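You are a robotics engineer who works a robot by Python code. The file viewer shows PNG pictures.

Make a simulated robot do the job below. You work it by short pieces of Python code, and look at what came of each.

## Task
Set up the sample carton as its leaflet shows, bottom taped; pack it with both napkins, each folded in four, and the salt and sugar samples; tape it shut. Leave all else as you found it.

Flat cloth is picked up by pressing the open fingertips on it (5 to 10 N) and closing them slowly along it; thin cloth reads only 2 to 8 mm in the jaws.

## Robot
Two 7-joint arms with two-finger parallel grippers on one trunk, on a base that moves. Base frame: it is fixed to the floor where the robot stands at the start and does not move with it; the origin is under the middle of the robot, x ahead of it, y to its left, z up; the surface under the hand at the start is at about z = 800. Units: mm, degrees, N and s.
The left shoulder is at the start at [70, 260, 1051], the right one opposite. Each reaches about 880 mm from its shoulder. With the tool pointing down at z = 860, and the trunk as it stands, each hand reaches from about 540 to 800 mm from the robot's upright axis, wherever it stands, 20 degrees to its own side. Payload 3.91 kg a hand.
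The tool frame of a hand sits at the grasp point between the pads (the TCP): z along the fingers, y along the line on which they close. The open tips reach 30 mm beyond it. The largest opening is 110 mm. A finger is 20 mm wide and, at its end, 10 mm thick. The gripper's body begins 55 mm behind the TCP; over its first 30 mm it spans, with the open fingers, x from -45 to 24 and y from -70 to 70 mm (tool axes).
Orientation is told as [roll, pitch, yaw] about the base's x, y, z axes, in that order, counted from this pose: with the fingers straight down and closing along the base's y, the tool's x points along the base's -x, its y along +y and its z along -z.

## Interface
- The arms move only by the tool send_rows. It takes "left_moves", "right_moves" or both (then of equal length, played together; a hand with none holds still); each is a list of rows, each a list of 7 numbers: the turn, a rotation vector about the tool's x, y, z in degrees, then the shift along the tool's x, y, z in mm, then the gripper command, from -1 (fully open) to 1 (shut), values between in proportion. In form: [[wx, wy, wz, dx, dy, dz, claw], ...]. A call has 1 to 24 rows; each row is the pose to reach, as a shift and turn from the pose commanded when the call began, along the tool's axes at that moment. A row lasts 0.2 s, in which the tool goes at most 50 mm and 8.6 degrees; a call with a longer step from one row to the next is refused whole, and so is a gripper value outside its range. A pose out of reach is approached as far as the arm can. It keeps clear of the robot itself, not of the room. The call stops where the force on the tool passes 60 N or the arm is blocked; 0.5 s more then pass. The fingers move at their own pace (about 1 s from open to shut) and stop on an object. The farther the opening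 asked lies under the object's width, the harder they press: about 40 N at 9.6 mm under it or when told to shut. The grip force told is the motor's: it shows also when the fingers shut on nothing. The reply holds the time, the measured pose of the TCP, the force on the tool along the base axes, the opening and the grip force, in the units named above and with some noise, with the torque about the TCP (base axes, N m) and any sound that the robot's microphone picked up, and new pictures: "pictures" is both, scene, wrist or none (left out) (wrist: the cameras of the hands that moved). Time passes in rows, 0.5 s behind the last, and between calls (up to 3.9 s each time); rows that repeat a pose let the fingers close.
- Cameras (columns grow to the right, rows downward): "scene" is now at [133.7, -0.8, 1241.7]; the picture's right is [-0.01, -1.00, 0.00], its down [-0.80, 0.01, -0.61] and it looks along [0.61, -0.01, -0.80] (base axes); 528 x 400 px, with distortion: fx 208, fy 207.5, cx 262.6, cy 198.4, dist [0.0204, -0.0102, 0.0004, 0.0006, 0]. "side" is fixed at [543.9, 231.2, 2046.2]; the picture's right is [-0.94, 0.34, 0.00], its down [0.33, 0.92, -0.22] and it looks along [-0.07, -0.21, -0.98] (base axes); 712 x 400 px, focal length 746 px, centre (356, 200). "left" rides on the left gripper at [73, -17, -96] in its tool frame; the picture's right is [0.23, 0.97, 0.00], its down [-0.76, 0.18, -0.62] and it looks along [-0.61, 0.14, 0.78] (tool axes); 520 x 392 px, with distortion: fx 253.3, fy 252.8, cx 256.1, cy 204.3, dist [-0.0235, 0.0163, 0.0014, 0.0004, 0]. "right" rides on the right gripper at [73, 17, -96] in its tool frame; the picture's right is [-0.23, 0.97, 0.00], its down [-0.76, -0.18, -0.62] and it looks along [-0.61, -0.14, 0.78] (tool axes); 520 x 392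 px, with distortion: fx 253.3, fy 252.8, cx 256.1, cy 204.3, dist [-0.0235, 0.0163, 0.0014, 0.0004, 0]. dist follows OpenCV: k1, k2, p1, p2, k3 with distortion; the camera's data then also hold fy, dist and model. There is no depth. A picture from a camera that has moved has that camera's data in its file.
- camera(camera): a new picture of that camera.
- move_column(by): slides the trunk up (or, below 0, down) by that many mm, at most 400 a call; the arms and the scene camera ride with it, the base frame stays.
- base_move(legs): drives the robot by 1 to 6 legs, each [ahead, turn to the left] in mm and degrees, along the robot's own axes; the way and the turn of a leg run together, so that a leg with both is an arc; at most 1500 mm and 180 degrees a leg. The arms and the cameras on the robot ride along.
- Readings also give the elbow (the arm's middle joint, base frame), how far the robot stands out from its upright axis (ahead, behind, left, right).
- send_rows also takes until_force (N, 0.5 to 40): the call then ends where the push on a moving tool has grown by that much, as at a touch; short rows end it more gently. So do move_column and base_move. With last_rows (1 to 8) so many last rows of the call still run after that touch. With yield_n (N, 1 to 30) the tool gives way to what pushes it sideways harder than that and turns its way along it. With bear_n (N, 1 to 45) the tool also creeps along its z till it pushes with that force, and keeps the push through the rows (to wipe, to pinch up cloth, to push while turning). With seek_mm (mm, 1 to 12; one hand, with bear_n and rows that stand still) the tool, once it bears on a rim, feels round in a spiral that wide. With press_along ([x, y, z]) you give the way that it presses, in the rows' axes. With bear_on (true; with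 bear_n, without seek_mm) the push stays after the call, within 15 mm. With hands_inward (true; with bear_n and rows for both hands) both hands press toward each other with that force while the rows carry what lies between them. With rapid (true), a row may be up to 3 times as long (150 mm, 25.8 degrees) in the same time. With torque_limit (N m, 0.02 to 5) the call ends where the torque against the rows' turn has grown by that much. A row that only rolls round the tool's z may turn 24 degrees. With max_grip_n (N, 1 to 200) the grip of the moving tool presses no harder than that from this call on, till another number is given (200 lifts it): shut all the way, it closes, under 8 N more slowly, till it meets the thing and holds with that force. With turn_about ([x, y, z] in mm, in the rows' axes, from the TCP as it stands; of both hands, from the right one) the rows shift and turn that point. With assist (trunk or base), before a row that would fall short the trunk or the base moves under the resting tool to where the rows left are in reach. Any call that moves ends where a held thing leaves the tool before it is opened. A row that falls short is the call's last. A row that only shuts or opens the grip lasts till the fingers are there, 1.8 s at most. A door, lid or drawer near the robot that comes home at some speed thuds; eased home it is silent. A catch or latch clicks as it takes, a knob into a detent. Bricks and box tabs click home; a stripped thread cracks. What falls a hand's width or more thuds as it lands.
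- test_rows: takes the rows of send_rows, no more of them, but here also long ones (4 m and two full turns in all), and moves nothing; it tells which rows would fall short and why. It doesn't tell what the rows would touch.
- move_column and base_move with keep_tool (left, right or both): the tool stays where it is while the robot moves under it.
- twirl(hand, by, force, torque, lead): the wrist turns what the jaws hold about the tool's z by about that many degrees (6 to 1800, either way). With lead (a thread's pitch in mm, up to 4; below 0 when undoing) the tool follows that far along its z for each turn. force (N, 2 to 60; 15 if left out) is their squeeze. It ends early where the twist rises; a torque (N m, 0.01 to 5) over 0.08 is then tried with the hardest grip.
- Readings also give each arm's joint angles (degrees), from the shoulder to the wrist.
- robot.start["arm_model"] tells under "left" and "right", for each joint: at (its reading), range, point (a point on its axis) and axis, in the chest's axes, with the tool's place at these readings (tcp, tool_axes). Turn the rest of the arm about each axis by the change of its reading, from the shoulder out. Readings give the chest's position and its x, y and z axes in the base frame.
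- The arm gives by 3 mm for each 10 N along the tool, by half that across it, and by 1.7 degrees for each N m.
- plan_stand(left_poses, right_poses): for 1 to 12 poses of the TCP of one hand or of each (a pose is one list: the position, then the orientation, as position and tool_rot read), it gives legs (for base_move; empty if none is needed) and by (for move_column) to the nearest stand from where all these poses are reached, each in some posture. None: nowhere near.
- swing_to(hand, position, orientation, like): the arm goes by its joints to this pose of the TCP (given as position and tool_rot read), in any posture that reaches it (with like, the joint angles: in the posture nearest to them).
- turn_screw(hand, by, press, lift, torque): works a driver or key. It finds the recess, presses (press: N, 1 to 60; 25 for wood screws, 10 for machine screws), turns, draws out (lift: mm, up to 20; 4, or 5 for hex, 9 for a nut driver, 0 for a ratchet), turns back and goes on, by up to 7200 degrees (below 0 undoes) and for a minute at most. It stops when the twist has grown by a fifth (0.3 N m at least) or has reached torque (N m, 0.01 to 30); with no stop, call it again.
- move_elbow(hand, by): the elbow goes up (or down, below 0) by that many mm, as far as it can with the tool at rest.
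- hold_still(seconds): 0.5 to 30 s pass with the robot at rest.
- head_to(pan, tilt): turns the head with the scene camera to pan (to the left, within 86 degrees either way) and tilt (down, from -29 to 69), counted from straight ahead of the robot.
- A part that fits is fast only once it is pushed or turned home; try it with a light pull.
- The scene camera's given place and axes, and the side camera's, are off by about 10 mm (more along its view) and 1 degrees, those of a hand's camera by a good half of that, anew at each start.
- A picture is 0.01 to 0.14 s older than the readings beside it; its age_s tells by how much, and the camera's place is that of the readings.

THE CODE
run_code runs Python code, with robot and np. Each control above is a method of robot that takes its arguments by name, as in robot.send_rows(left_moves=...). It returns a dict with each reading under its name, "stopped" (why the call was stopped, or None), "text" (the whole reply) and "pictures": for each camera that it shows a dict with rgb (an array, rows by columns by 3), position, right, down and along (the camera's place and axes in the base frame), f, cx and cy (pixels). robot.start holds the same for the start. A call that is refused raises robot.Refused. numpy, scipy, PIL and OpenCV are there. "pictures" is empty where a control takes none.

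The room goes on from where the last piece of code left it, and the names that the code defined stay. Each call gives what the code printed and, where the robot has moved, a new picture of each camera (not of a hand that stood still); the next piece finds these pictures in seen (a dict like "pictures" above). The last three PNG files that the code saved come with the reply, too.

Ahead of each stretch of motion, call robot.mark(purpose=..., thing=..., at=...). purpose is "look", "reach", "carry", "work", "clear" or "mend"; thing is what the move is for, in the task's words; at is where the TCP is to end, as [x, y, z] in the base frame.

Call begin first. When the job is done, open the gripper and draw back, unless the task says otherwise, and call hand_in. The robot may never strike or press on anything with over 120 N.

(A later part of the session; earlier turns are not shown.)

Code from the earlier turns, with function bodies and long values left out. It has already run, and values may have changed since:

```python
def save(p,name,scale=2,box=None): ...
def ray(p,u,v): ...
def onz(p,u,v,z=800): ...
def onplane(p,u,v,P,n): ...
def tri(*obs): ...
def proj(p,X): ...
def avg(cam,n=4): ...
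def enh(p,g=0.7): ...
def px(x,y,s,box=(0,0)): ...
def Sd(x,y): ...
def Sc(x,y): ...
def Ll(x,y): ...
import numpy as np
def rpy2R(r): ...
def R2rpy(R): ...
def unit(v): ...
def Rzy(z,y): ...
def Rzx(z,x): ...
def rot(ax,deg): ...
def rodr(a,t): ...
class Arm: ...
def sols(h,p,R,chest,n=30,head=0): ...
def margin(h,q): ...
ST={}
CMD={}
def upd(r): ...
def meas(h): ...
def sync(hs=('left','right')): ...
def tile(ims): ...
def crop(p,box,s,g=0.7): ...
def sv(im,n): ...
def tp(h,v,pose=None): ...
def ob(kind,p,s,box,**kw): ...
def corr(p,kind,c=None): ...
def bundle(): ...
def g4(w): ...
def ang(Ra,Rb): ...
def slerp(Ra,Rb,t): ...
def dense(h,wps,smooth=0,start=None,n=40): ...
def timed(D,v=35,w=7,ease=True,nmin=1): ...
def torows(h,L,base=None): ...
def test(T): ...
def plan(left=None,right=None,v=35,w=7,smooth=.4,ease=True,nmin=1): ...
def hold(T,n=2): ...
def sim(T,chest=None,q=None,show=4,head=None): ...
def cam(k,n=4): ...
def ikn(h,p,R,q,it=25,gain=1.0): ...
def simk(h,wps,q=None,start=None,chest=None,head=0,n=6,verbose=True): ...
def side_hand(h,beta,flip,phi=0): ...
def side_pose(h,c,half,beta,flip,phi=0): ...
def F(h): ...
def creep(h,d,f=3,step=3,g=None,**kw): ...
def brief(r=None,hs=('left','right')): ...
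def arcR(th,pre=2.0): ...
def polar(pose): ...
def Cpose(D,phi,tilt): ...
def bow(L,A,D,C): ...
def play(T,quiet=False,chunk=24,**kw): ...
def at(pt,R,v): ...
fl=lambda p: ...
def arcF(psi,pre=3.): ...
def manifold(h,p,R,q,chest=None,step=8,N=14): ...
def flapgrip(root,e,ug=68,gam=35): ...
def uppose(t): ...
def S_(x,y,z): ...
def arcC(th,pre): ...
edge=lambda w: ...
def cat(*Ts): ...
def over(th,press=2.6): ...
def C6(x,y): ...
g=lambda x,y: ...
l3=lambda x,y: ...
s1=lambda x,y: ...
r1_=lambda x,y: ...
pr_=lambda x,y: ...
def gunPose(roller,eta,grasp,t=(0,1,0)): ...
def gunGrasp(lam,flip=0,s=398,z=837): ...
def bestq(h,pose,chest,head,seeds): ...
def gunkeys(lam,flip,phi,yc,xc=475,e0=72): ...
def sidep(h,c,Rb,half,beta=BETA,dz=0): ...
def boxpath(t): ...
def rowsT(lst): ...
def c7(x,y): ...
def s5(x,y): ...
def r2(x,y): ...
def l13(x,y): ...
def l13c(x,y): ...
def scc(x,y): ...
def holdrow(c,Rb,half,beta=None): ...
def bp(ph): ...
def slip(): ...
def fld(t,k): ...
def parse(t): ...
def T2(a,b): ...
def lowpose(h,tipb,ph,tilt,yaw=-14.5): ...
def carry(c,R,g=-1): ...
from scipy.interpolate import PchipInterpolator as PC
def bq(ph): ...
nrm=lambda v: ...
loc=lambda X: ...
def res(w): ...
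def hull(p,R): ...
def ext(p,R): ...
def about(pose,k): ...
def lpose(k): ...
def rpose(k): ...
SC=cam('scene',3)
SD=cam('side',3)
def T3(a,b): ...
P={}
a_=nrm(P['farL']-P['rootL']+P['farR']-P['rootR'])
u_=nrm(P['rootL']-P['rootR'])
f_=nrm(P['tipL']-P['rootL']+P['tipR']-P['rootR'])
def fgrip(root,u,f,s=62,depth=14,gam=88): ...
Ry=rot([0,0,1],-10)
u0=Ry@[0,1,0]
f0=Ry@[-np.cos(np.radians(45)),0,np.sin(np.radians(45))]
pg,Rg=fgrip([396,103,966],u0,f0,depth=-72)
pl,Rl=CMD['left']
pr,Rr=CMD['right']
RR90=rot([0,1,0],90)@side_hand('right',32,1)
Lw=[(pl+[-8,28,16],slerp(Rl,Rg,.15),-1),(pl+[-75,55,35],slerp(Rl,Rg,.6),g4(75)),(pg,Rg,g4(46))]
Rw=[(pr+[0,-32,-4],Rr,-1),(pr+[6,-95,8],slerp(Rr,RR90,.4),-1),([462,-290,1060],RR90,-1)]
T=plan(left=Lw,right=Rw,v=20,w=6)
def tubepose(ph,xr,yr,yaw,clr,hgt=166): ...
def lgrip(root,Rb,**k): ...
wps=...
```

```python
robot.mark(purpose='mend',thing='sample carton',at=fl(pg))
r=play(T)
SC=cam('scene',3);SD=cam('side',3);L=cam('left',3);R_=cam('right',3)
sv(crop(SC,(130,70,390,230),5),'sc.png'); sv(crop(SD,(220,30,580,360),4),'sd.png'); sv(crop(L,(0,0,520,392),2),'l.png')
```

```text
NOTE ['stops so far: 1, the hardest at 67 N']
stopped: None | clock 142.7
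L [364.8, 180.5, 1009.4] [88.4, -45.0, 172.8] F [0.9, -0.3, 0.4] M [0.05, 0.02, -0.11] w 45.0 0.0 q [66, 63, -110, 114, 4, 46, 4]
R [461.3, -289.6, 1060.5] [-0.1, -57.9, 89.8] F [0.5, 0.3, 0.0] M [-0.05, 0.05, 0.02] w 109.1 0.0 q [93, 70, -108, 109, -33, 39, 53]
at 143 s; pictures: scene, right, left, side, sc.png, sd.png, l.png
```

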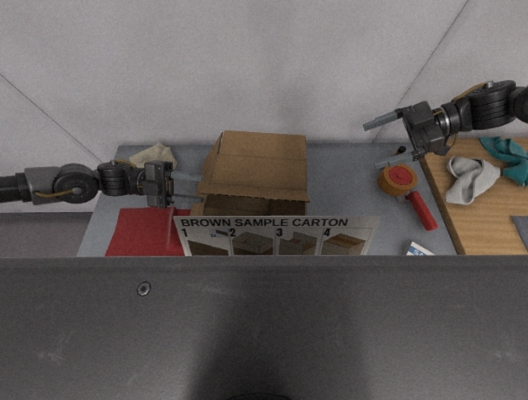

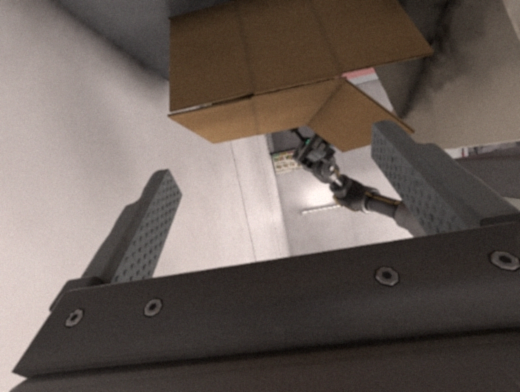

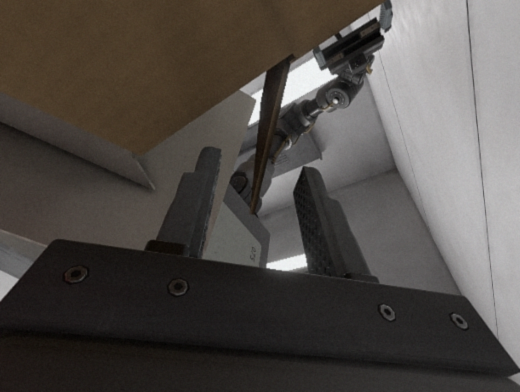

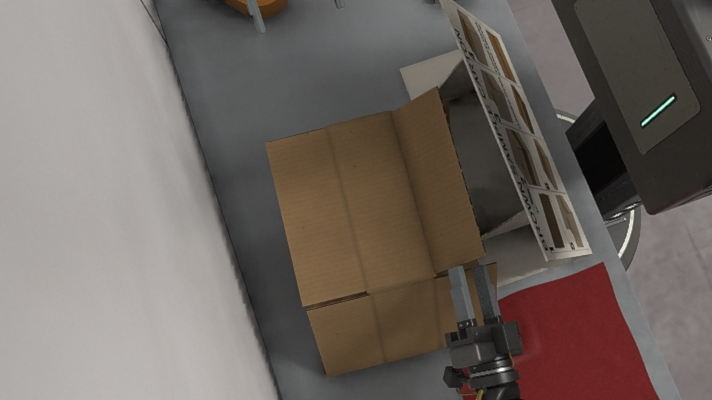

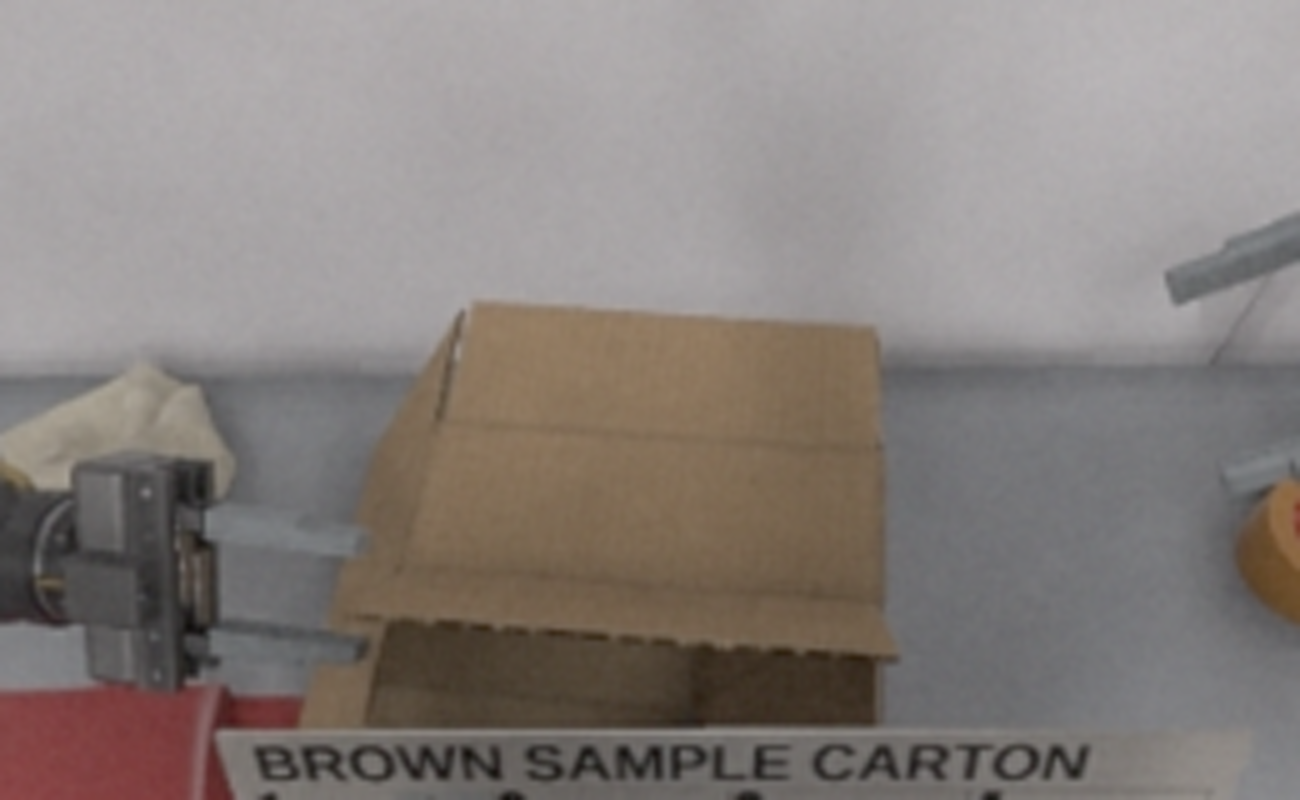

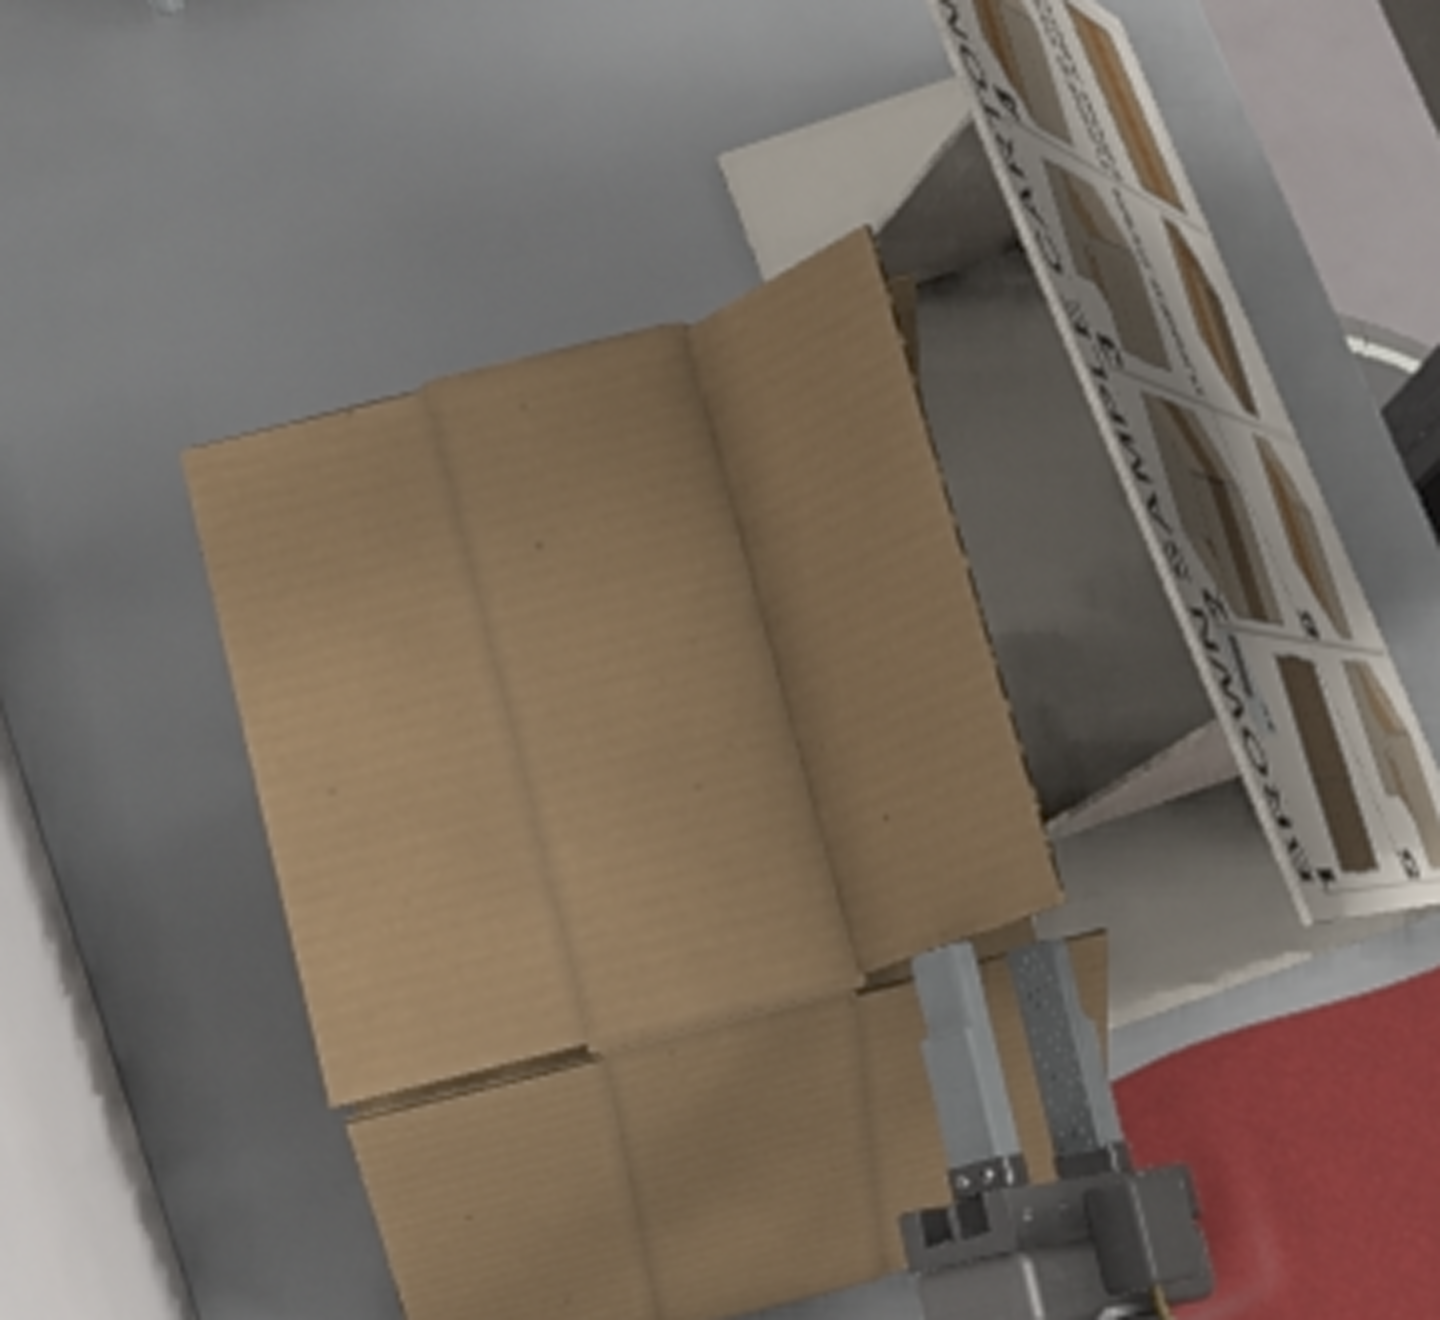

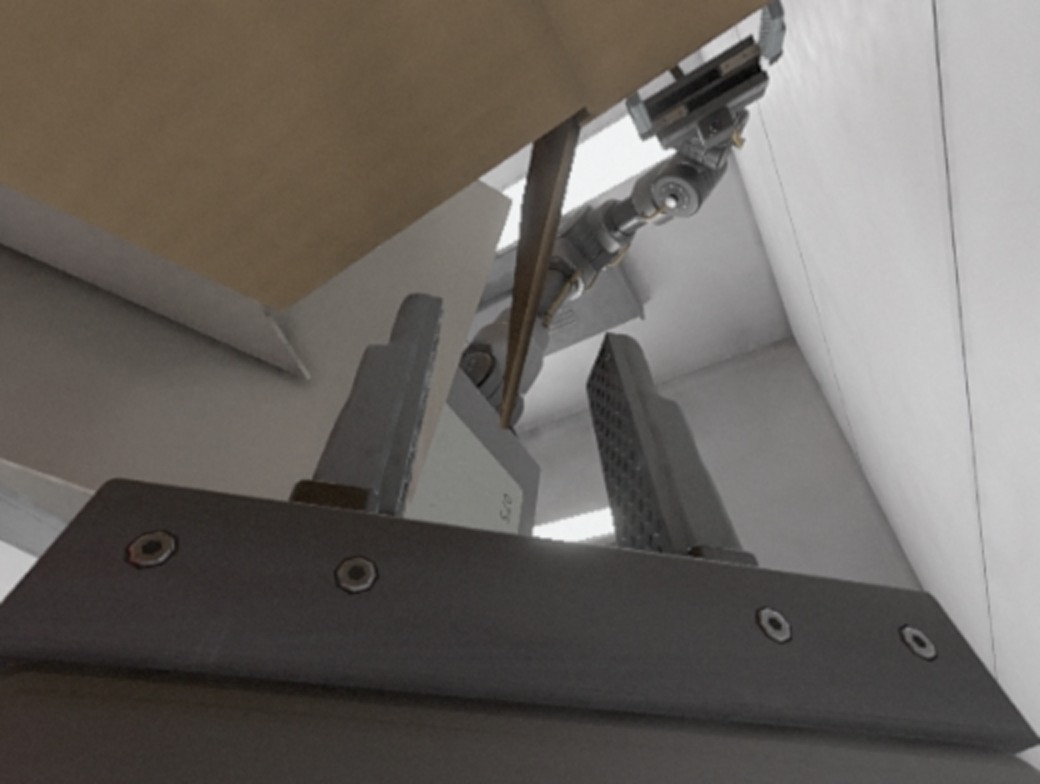

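```python
def T3(a,b): return tri((SC,*px(*a,5,(130,70))),(SD,*px(*b,4,(220,30))))
P={}
for n,a,b in[('tipL',(331,613),(1064,901)),('tipR',(899,659),(868,226)),('farL',(474,302),(331,1107)),('farR',(874,326),(181,452)),('rootL',(403,567),(862,978)),('rootR',(880,604),(690,324))]:
    X,e=T3(a,b); print(n,X,e); P[n]=X
print('tipL by hand cam',tri((L,*px(507,428,2)),(SD,*px(1064,901,4,(220,30)))),'rootL',tri((L,*px(583,113,2)),(SD,*px(862,982,4,(220,30)))))
print('far bot L',onz(SD,327,375,801).round(1))
a_=nrm(P['farL']-P['rootL']+P['farR']-P['rootR']); u_=nrm(P['rootL']-P['rootR']+P['tipL']-P['tipR']); f_=nrm(P['tipL']-P['rootL']+P['tipR']-P['rootR'])
print([round(float(x),3) for x in (*a_,*u_,*f_)],np.degrees(np.arccos(-a_@f_)))
```

```text
tipL [ 335.1  150.2 1042.9] [2.3, 2.3]
tipR [ 310.1 -103.2 1037.9] [0.1, 0.1]
farL [597.  121.1 964. ] [0.5, 0.5]
farR [ 570.7 -129.6  966.8] [1.1, 1.1]
rootL [400.4 143.6 970.2] [0.3, 0.3]
rootR [ 372.7 -111.8  972.5] [0.5, 0.5]
tipL by hand cam (array([ 336.1,  147.4, 1038.1]), [0.8, 0.8]) rootL (array([401.3, 144.3, 967. ]), [0.7, 0.7])
far bot L [602.7 223.  801. ]
[0.994, -0.102, -0.03, 0.103, 0.995, 0.005, -0.677, 0.08, 0.731] 45.28470226307333
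at 143 s; pictures: none, as the robot has not moved
```

```python
sync()
Rb=rot([0,0,1],-6); rootL=np.array([401.,144.3,968.]); ef=np.radians(46.5)
fb=np.array([-np.cos(ef),0,np.sin(ef)])
def lgrip(root,Rb,fb=fb,**k): return fgrip(root,Rb[:,1],Rb@fb,s=60,**{'depth':18,**k})
pg,Rg=lgrip(rootL,Rb); pa,_=lgrip(rootL,Rb,depth=-15)
T=plan(left=[(pa,Rg,g4(40)),(pg,Rg,g4(26))],v=20); T=cat(T,{'left':[(pg,Rg,1)]})
robot.mark(purpose='reach',thing='sample carton',at=fl(pg))
r=play(T,max_grip_n=200)
_ph=[0,10,20,45,60,70,80,90]
_xr=PC(_ph,[401,430,450,478,496,505,520,535]); _yr=PC(_ph,[144.3,141,130,105,92,85,82,80]); _yaw=PC(_ph,[-6,-6,-4,0,0,0,0,0]); _cl=PC(_ph,[3,4,5,6,6,6,6,6])
def tp2(ph): return tubepose(ph,float(_xr(ph)),float(_yr(ph)),float(_yaw(ph)),float(_cl(ph)),165)
if ST['left_gripper_width']>1.5 and ST['left_gripper_width']<5:
    T={'left':[(*lgrip(*tp2(p)),1) for p in[1,3.5,7,11,15,19,23,27,31,35,38,40]]}
    robot.mark(purpose='carry',thing='sample carton',at=fl(T['left'][-1][0]))
    r=play(T)
SC=cam('scene',2);SD=cam('side',2);L=cam('left',2)
sv(crop(SC,(130,40,390,230),5),'sc.png'); sv(crop(SD,(200,30,560,360),4),'sd.png')
```

```text
NOTE ['stops so far: 1, the hardest at 67 N']
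stopped: None | clock 144.6
L [357.8, 130.3, 1011.2] [88.2, -46.3, 176.4] F [1.5, -0.1, 0.5] M [-0.04, 0.03, -0.11] w 2.9 40.0 q [62, 59, -109, 119, 6, 33, 6]
NOTE ['stops so far: 1, the hardest at 67 N']
stopped: None | clock 147.3
L [468.5, 91.5, 1120.0] [60.1, -85.8, -150.2] F [1.1, 0.3, -0.4] M [0.06, -0.06, -0.11] w 2.7 39.6 q [73, 52, -96, 115, 2, 27, 66]
at 147 s; pictures: scene, left, side, sc.png, sd.png
```

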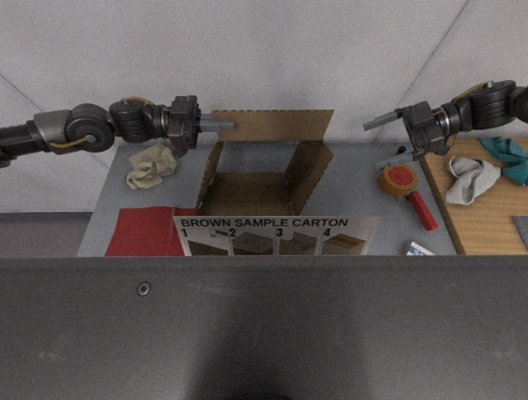

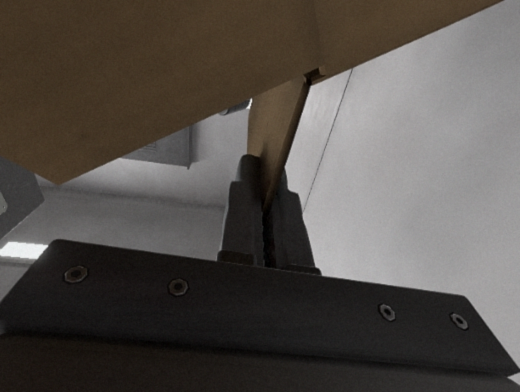

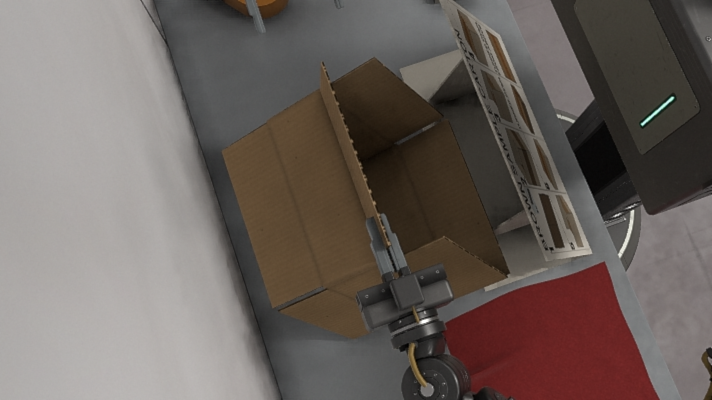

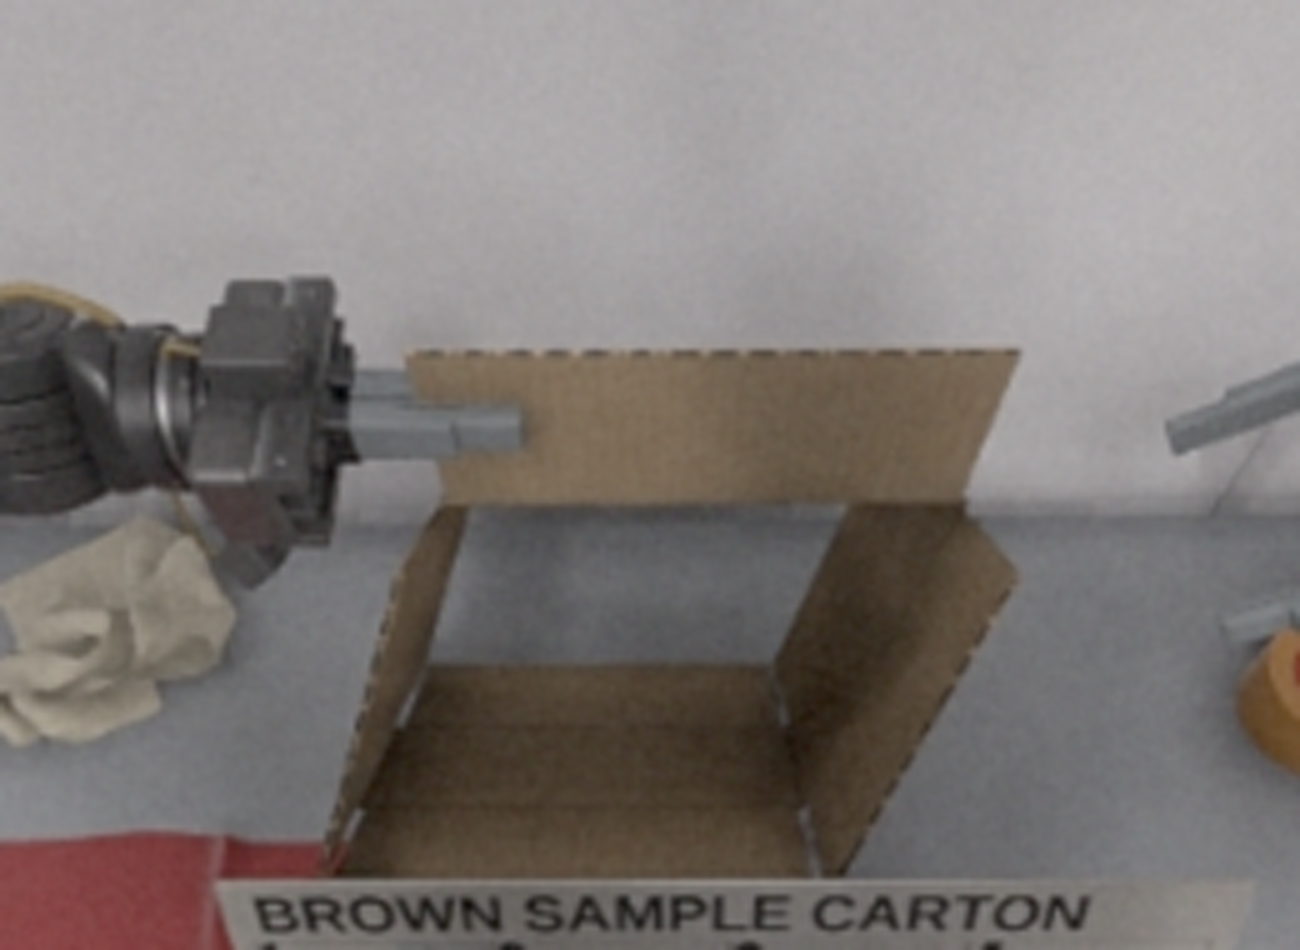

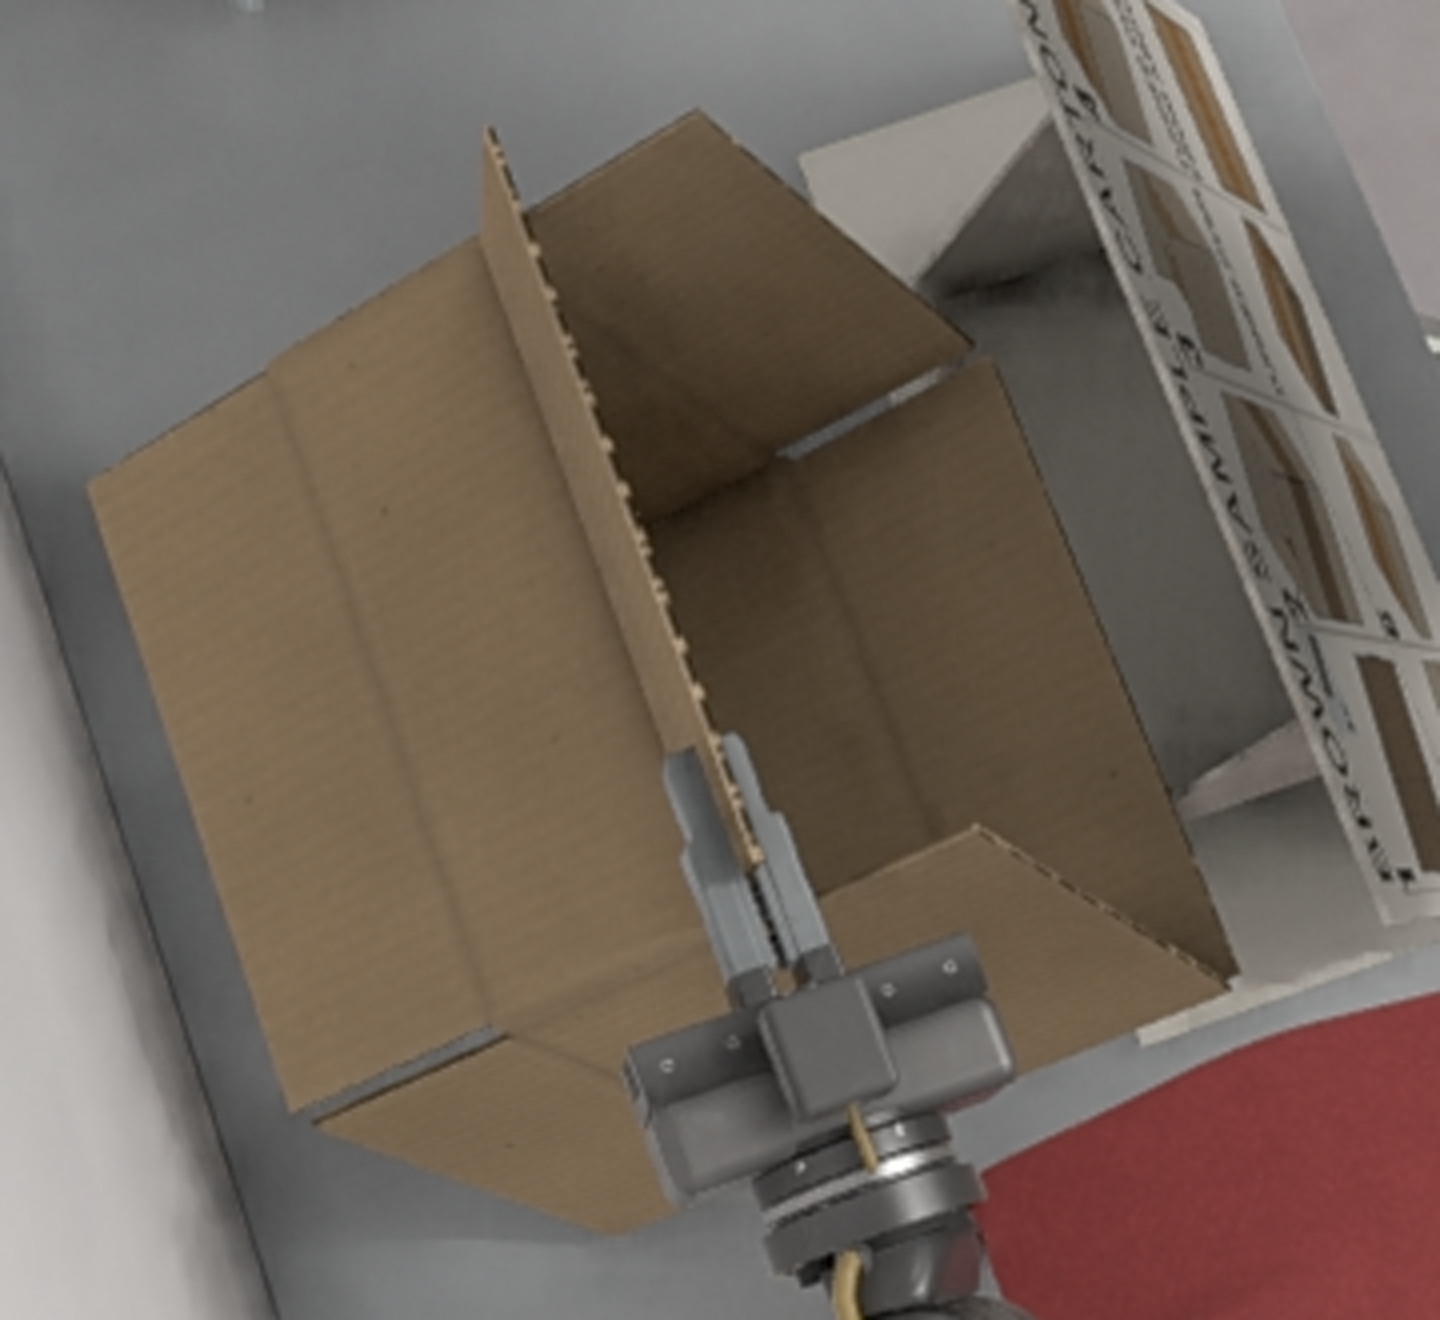

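```python
def T3(a,b): return tri((SC,*px(*a,5,(130,40))),(SD,*px(*b,4,(200,30))))
root,Rb=tp2(40)
for n,a,b in[('tipL',(406,352),(757,862)),('tipR',(1020,350),(489,127)),('shortL top',(397,577),(977,826)),('shortR top',(1017,573),(699,110)),('near crease bot R',(805,810),(778,456))]:
    X,e=T3(a,b); print(n,X,e,(Rb.T@(X-root)).round(1))
for n,q in[('far bot L',(430,665)),('far bot R',(775,664))]:
    X=onplane(SC,*px(*q,5,(130,40)),root+Rb@[198,0,0],Rb[:,0]); print(n,X.round(1),(Rb.T@(X-root)).round(1))
```

```text
tipL [ 465.5  106.2 1154.4] [1.3, 1.3] [-66.3  -3.5  68.1]
tipR [ 463.2 -146.3 1153.2] [0.1, 0.1] [ -66.4 -256.1   66.5]
shortL top [ 390.3  113.1 1104.5] [0.0, 0.0] [-91.9   3.  -18.5]
shortR top [ 389.5 -149.1 1102.7] [0.2, 0.2] [ -90.4 -259.2  -19.6]
near crease bot R [376.8 -81.9 895.3] [0.5, 0.5] [  33.  -192.1 -186.8]
far bot L [531.3 173.2 821.2] [ 198.    63.8 -145.1]
far bot R [529.2 -77.8 820.2] [ 198.  -187.3 -146.4]
at 147 s; pictures: none, as the robot has not moved
```

```python
_ph=[40,50,60,70,80,90]
_xr=PC(_ph,[473,488,503,514,525,540]); _yr=PC(_ph,[110,104,100,97,95,95])
def tp3(ph):
    zs=max(198*np.sin(np.radians(p))+183*np.cos(np.radians(p)) for p in np.linspace(ph-10,ph,6))
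    return np.array([float(_xr(ph)),float(_yr(ph)),800+zs+4]),rot([0,1,0],ph)
T={'left':[(*lgrip(*tp3(p)),1) for p in[41.5,44,48,52,56,60,64,68,72,76,80,83,85]]}
print([w[0].round().tolist() for w in T['left']],ext(*T['left'][-1][:2]))
robot.mark(purpose='carry',thing='sample carton',at=fl(T['left'][-1][0]))
r=play(T)
SC=cam('scene',2);SD=cam('side',2);L=cam('left',2)
sv(crop(SC,(130,40,390,230),5),'sc.png'); sv(crop(SD,(200,30,560,360),4),'sd.png')
```

```text
[[473.0, 91.0, 1132.0], [480.0, 89.0, 1133.0], [490.0, 87.0, 1133.0], [500.0, 85.0, 1133.0], [510.0, 83.0, 1132.0], [520.0, 82.0, 1131.0], [529.0, 81.0, 1128.0], [537.0, 80.0, 1123.0], [545.0, 78.0, 1117.0], [553.0, 77.0, 1110.0], [561.0, 77.0, 1101.0], [567.0, 77.0, 1093.0], [572.0, 77.0, 1088.0]] (array([482.,  47., 993.]), array([ 657.,  268., 1171.]))
NOTE ['stops so far: 1, the hardest at 67 N']
OFF left 15.0 0.7
stopped: None | clock 150.3
L [572.5, 71.4, 1101.4] [-88.7, -48.1, -2.3] F [7.1, -7.5, 29.4] M [-0.14, 0.77, -0.02] w 2.9 39.6 q [70, 40, -88, 89, -4, 42, 111]
at 150 s; pictures: scene, left, side, sc.png, sd.png
```

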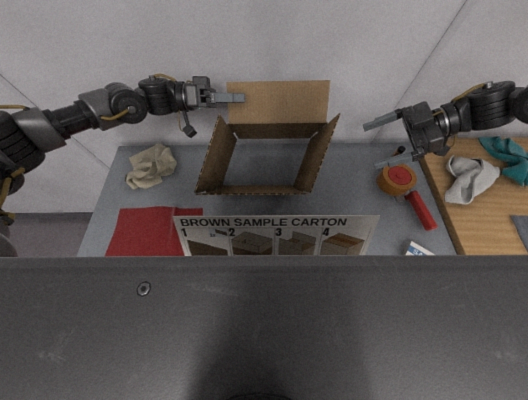

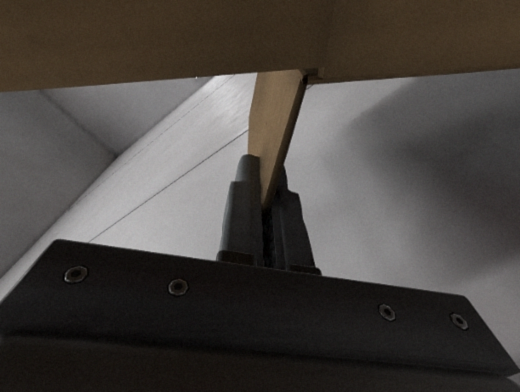

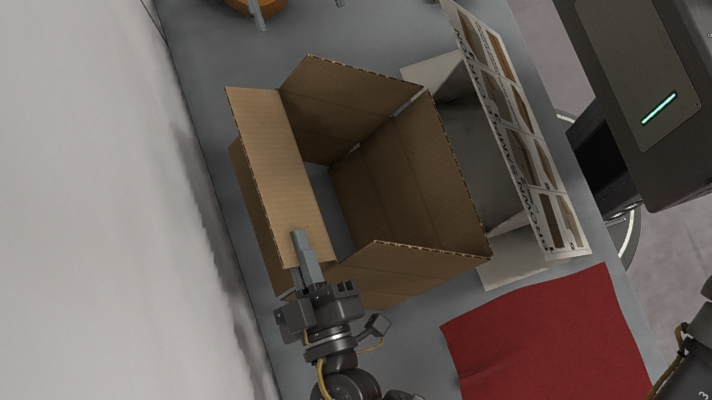

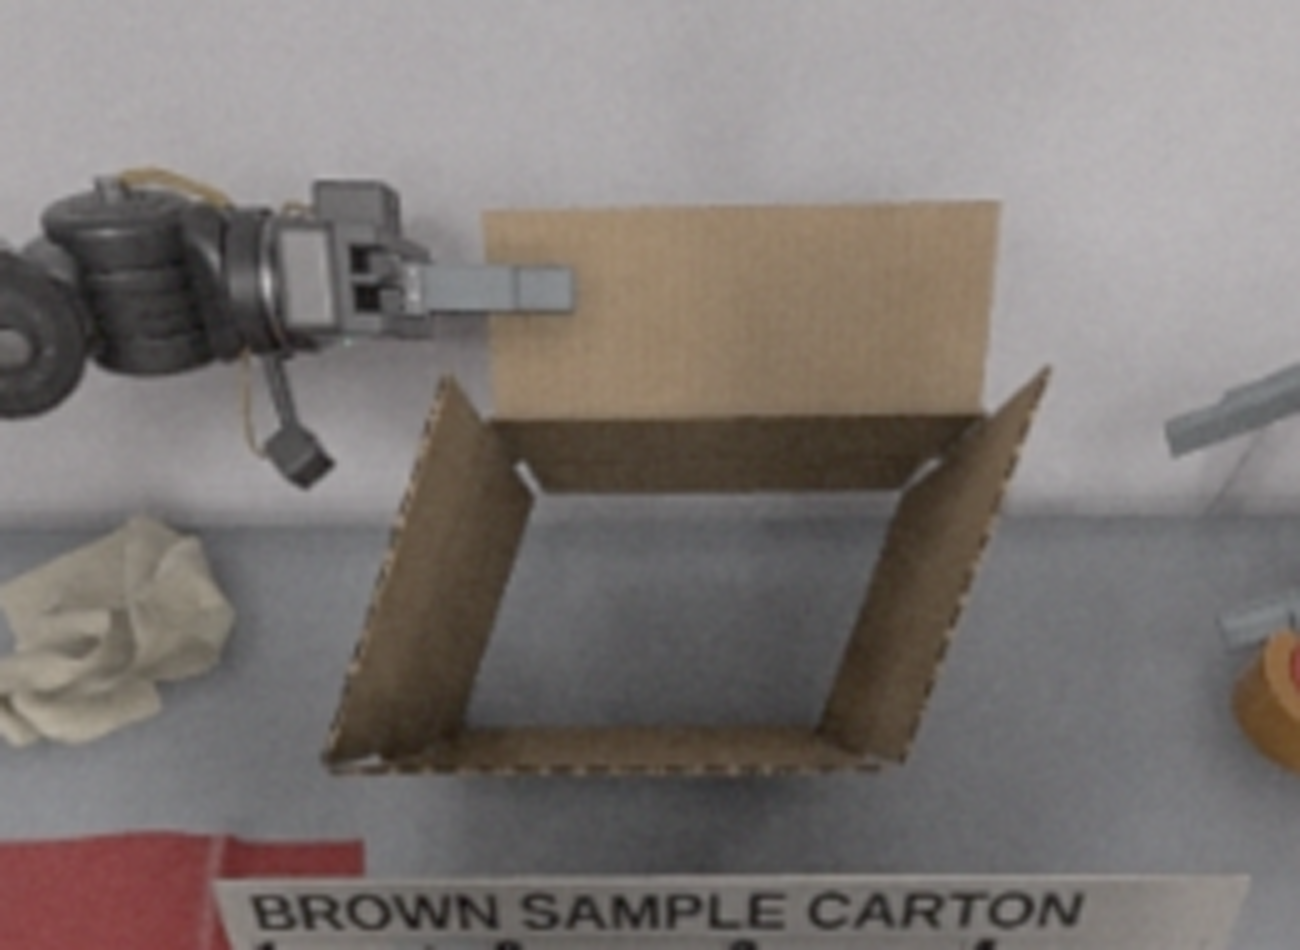

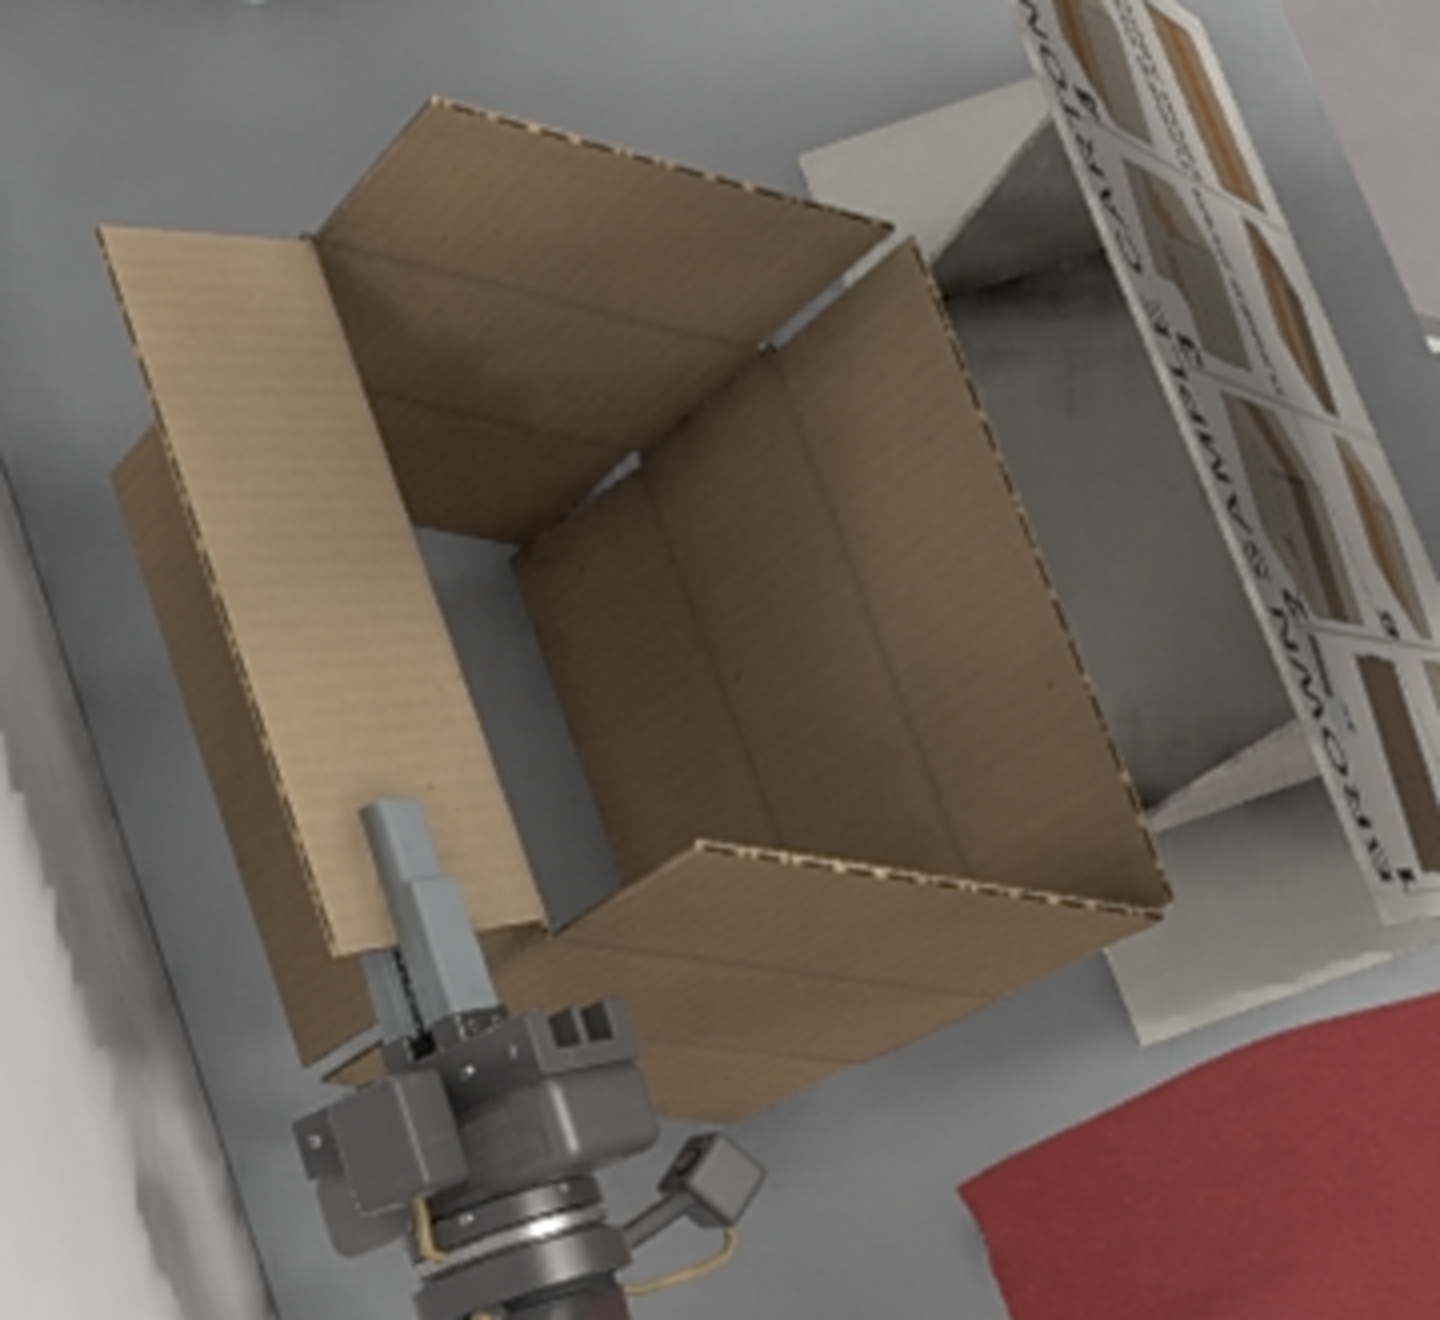

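```python
P={}
for n,a,b in[('tipL',(483,212),(333,955)),('tipR',(1000,202),(99,227)),('shortL far',(446,375),(698,843)),('shortR far',(1050,366),(434,97)),('shortL near',(325,755),(1160,913)),('shortR near',(905,762),(894,227)),('rootR',(984,414),(312,237)),('rootL',(494,420),(543,922)),('low near R',(818,733),(512,552)),('low far L',(541,492),(303,1065)),('low far R',(898,490),(110,478))]:
    X,e=T3(a,b); print(n,X,e); P[n]=X
print(onz(SC,*px(465,728,5,(130,40)),801).round(1),onz(SC,*px(818,733,5,(130,40)),801).round(1),onz(SD,*px(735,1122,4,(200,30)),801).round(1))
```

```text
tipL [ 596.7   85.7 1124.9] [0.2, 0.2]
tipR [ 592.8 -167.2 1127.8] [0.3, 0.3]
shortL far [ 478.2   92.4 1131.8] [0.1, 0.1]
shortR far [ 475.  -170.1 1133.9] [0.5, 0.5]
shortL near [ 334.4  153.3 1047.5] [1.2, 1.2]
shortR near [ 329.7 -108.5 1043.4] [0.9, 0.9]
rootR [ 526.9 -169.  1057.2] [0.3, 0.3]
rootL [ 530.9   87.5 1054.7] [0.2, 0.2]
low near R [ 486.3 -110.3  792.1] [0.9, 0.9]
low far L [634.1  85.8 888. ] [1.8, 1.8]
low far R [ 634.1 -168.6  883.6] [0.7, 0.7]
[489.7 147.  801. ] [ 481.6 -109.8  801. ] [480.2 155.6 801. ]
at 150 s; pictures: none, as the robot has not moved
```

```python
Ry=lambda a:rot([0,1,0],a)
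w1=lgrip([529,92,1066],Ry(87)); w2=lgrip([522,93,1076],Ry(96)); w3=lgrip([505,95,1074],Ry(108))
T=plan(left=[(*w1,1),(*w2,1),(*w3,1)],v=12,w=4); sim(T,show=3); print(ext(*w3),w3[0].round(),len(T['left']))
robot.mark(purpose='carry',thing='sample carton',at=fl(w3[0]))
r=play(T)
SC=cam('scene',2);SD=cam('side',2);L=cam('left',2)
sv(crop(SC,(130,40,390,230),5),'sc.png'); sv(crop(SD,(200,10,560,340),4),'sd.png')
```

```text
l 0 0.1 [70, 40, -88, 88, -4, 42, 110] el [ 360.  477. 1173.] j5 [ 529.  324. 1118.] j6 [ 576.  266. 1097.]
l 3 0.0 [70, 41, -86, 90, -6, 41, 118] el [ 360.  480. 1179.] j5 [ 529.  323. 1135.] j6 [ 575.  264. 1116.]
l 6 0.0 [68, 41, -84, 91, -8, 41, 127] el [ 355.  482. 1170.] j5 [ 524.  325. 1129.] j6 [ 569.  266. 1108.]
l 8 0.0 [67, 41, -83, 91, -8, 41, 131] el [ 352.  483. 1166.] j5 [ 520.  326. 1124.] j6 [ 565.  267. 1103.]
left worst 0.1
(array([ 458.,   47., 1027.]), array([ 642.,  268., 1184.])) [ 559.   77. 1100.] 9
NOTE ['stops so far: 1, the hardest at 67 N']
stopped: None | clock 153.1
L [559.8, 76.5, 1100.1] [-88.9, -25.7, -2.4] F [1.2, -0.1, -1.1] M [0.15, -0.18, -0.15] w 2.7 39.9 q [68, 41, -84, 92, -8, 41, 131]
at 153 s; pictures: scene, left, side, sc.png, sd.png
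```

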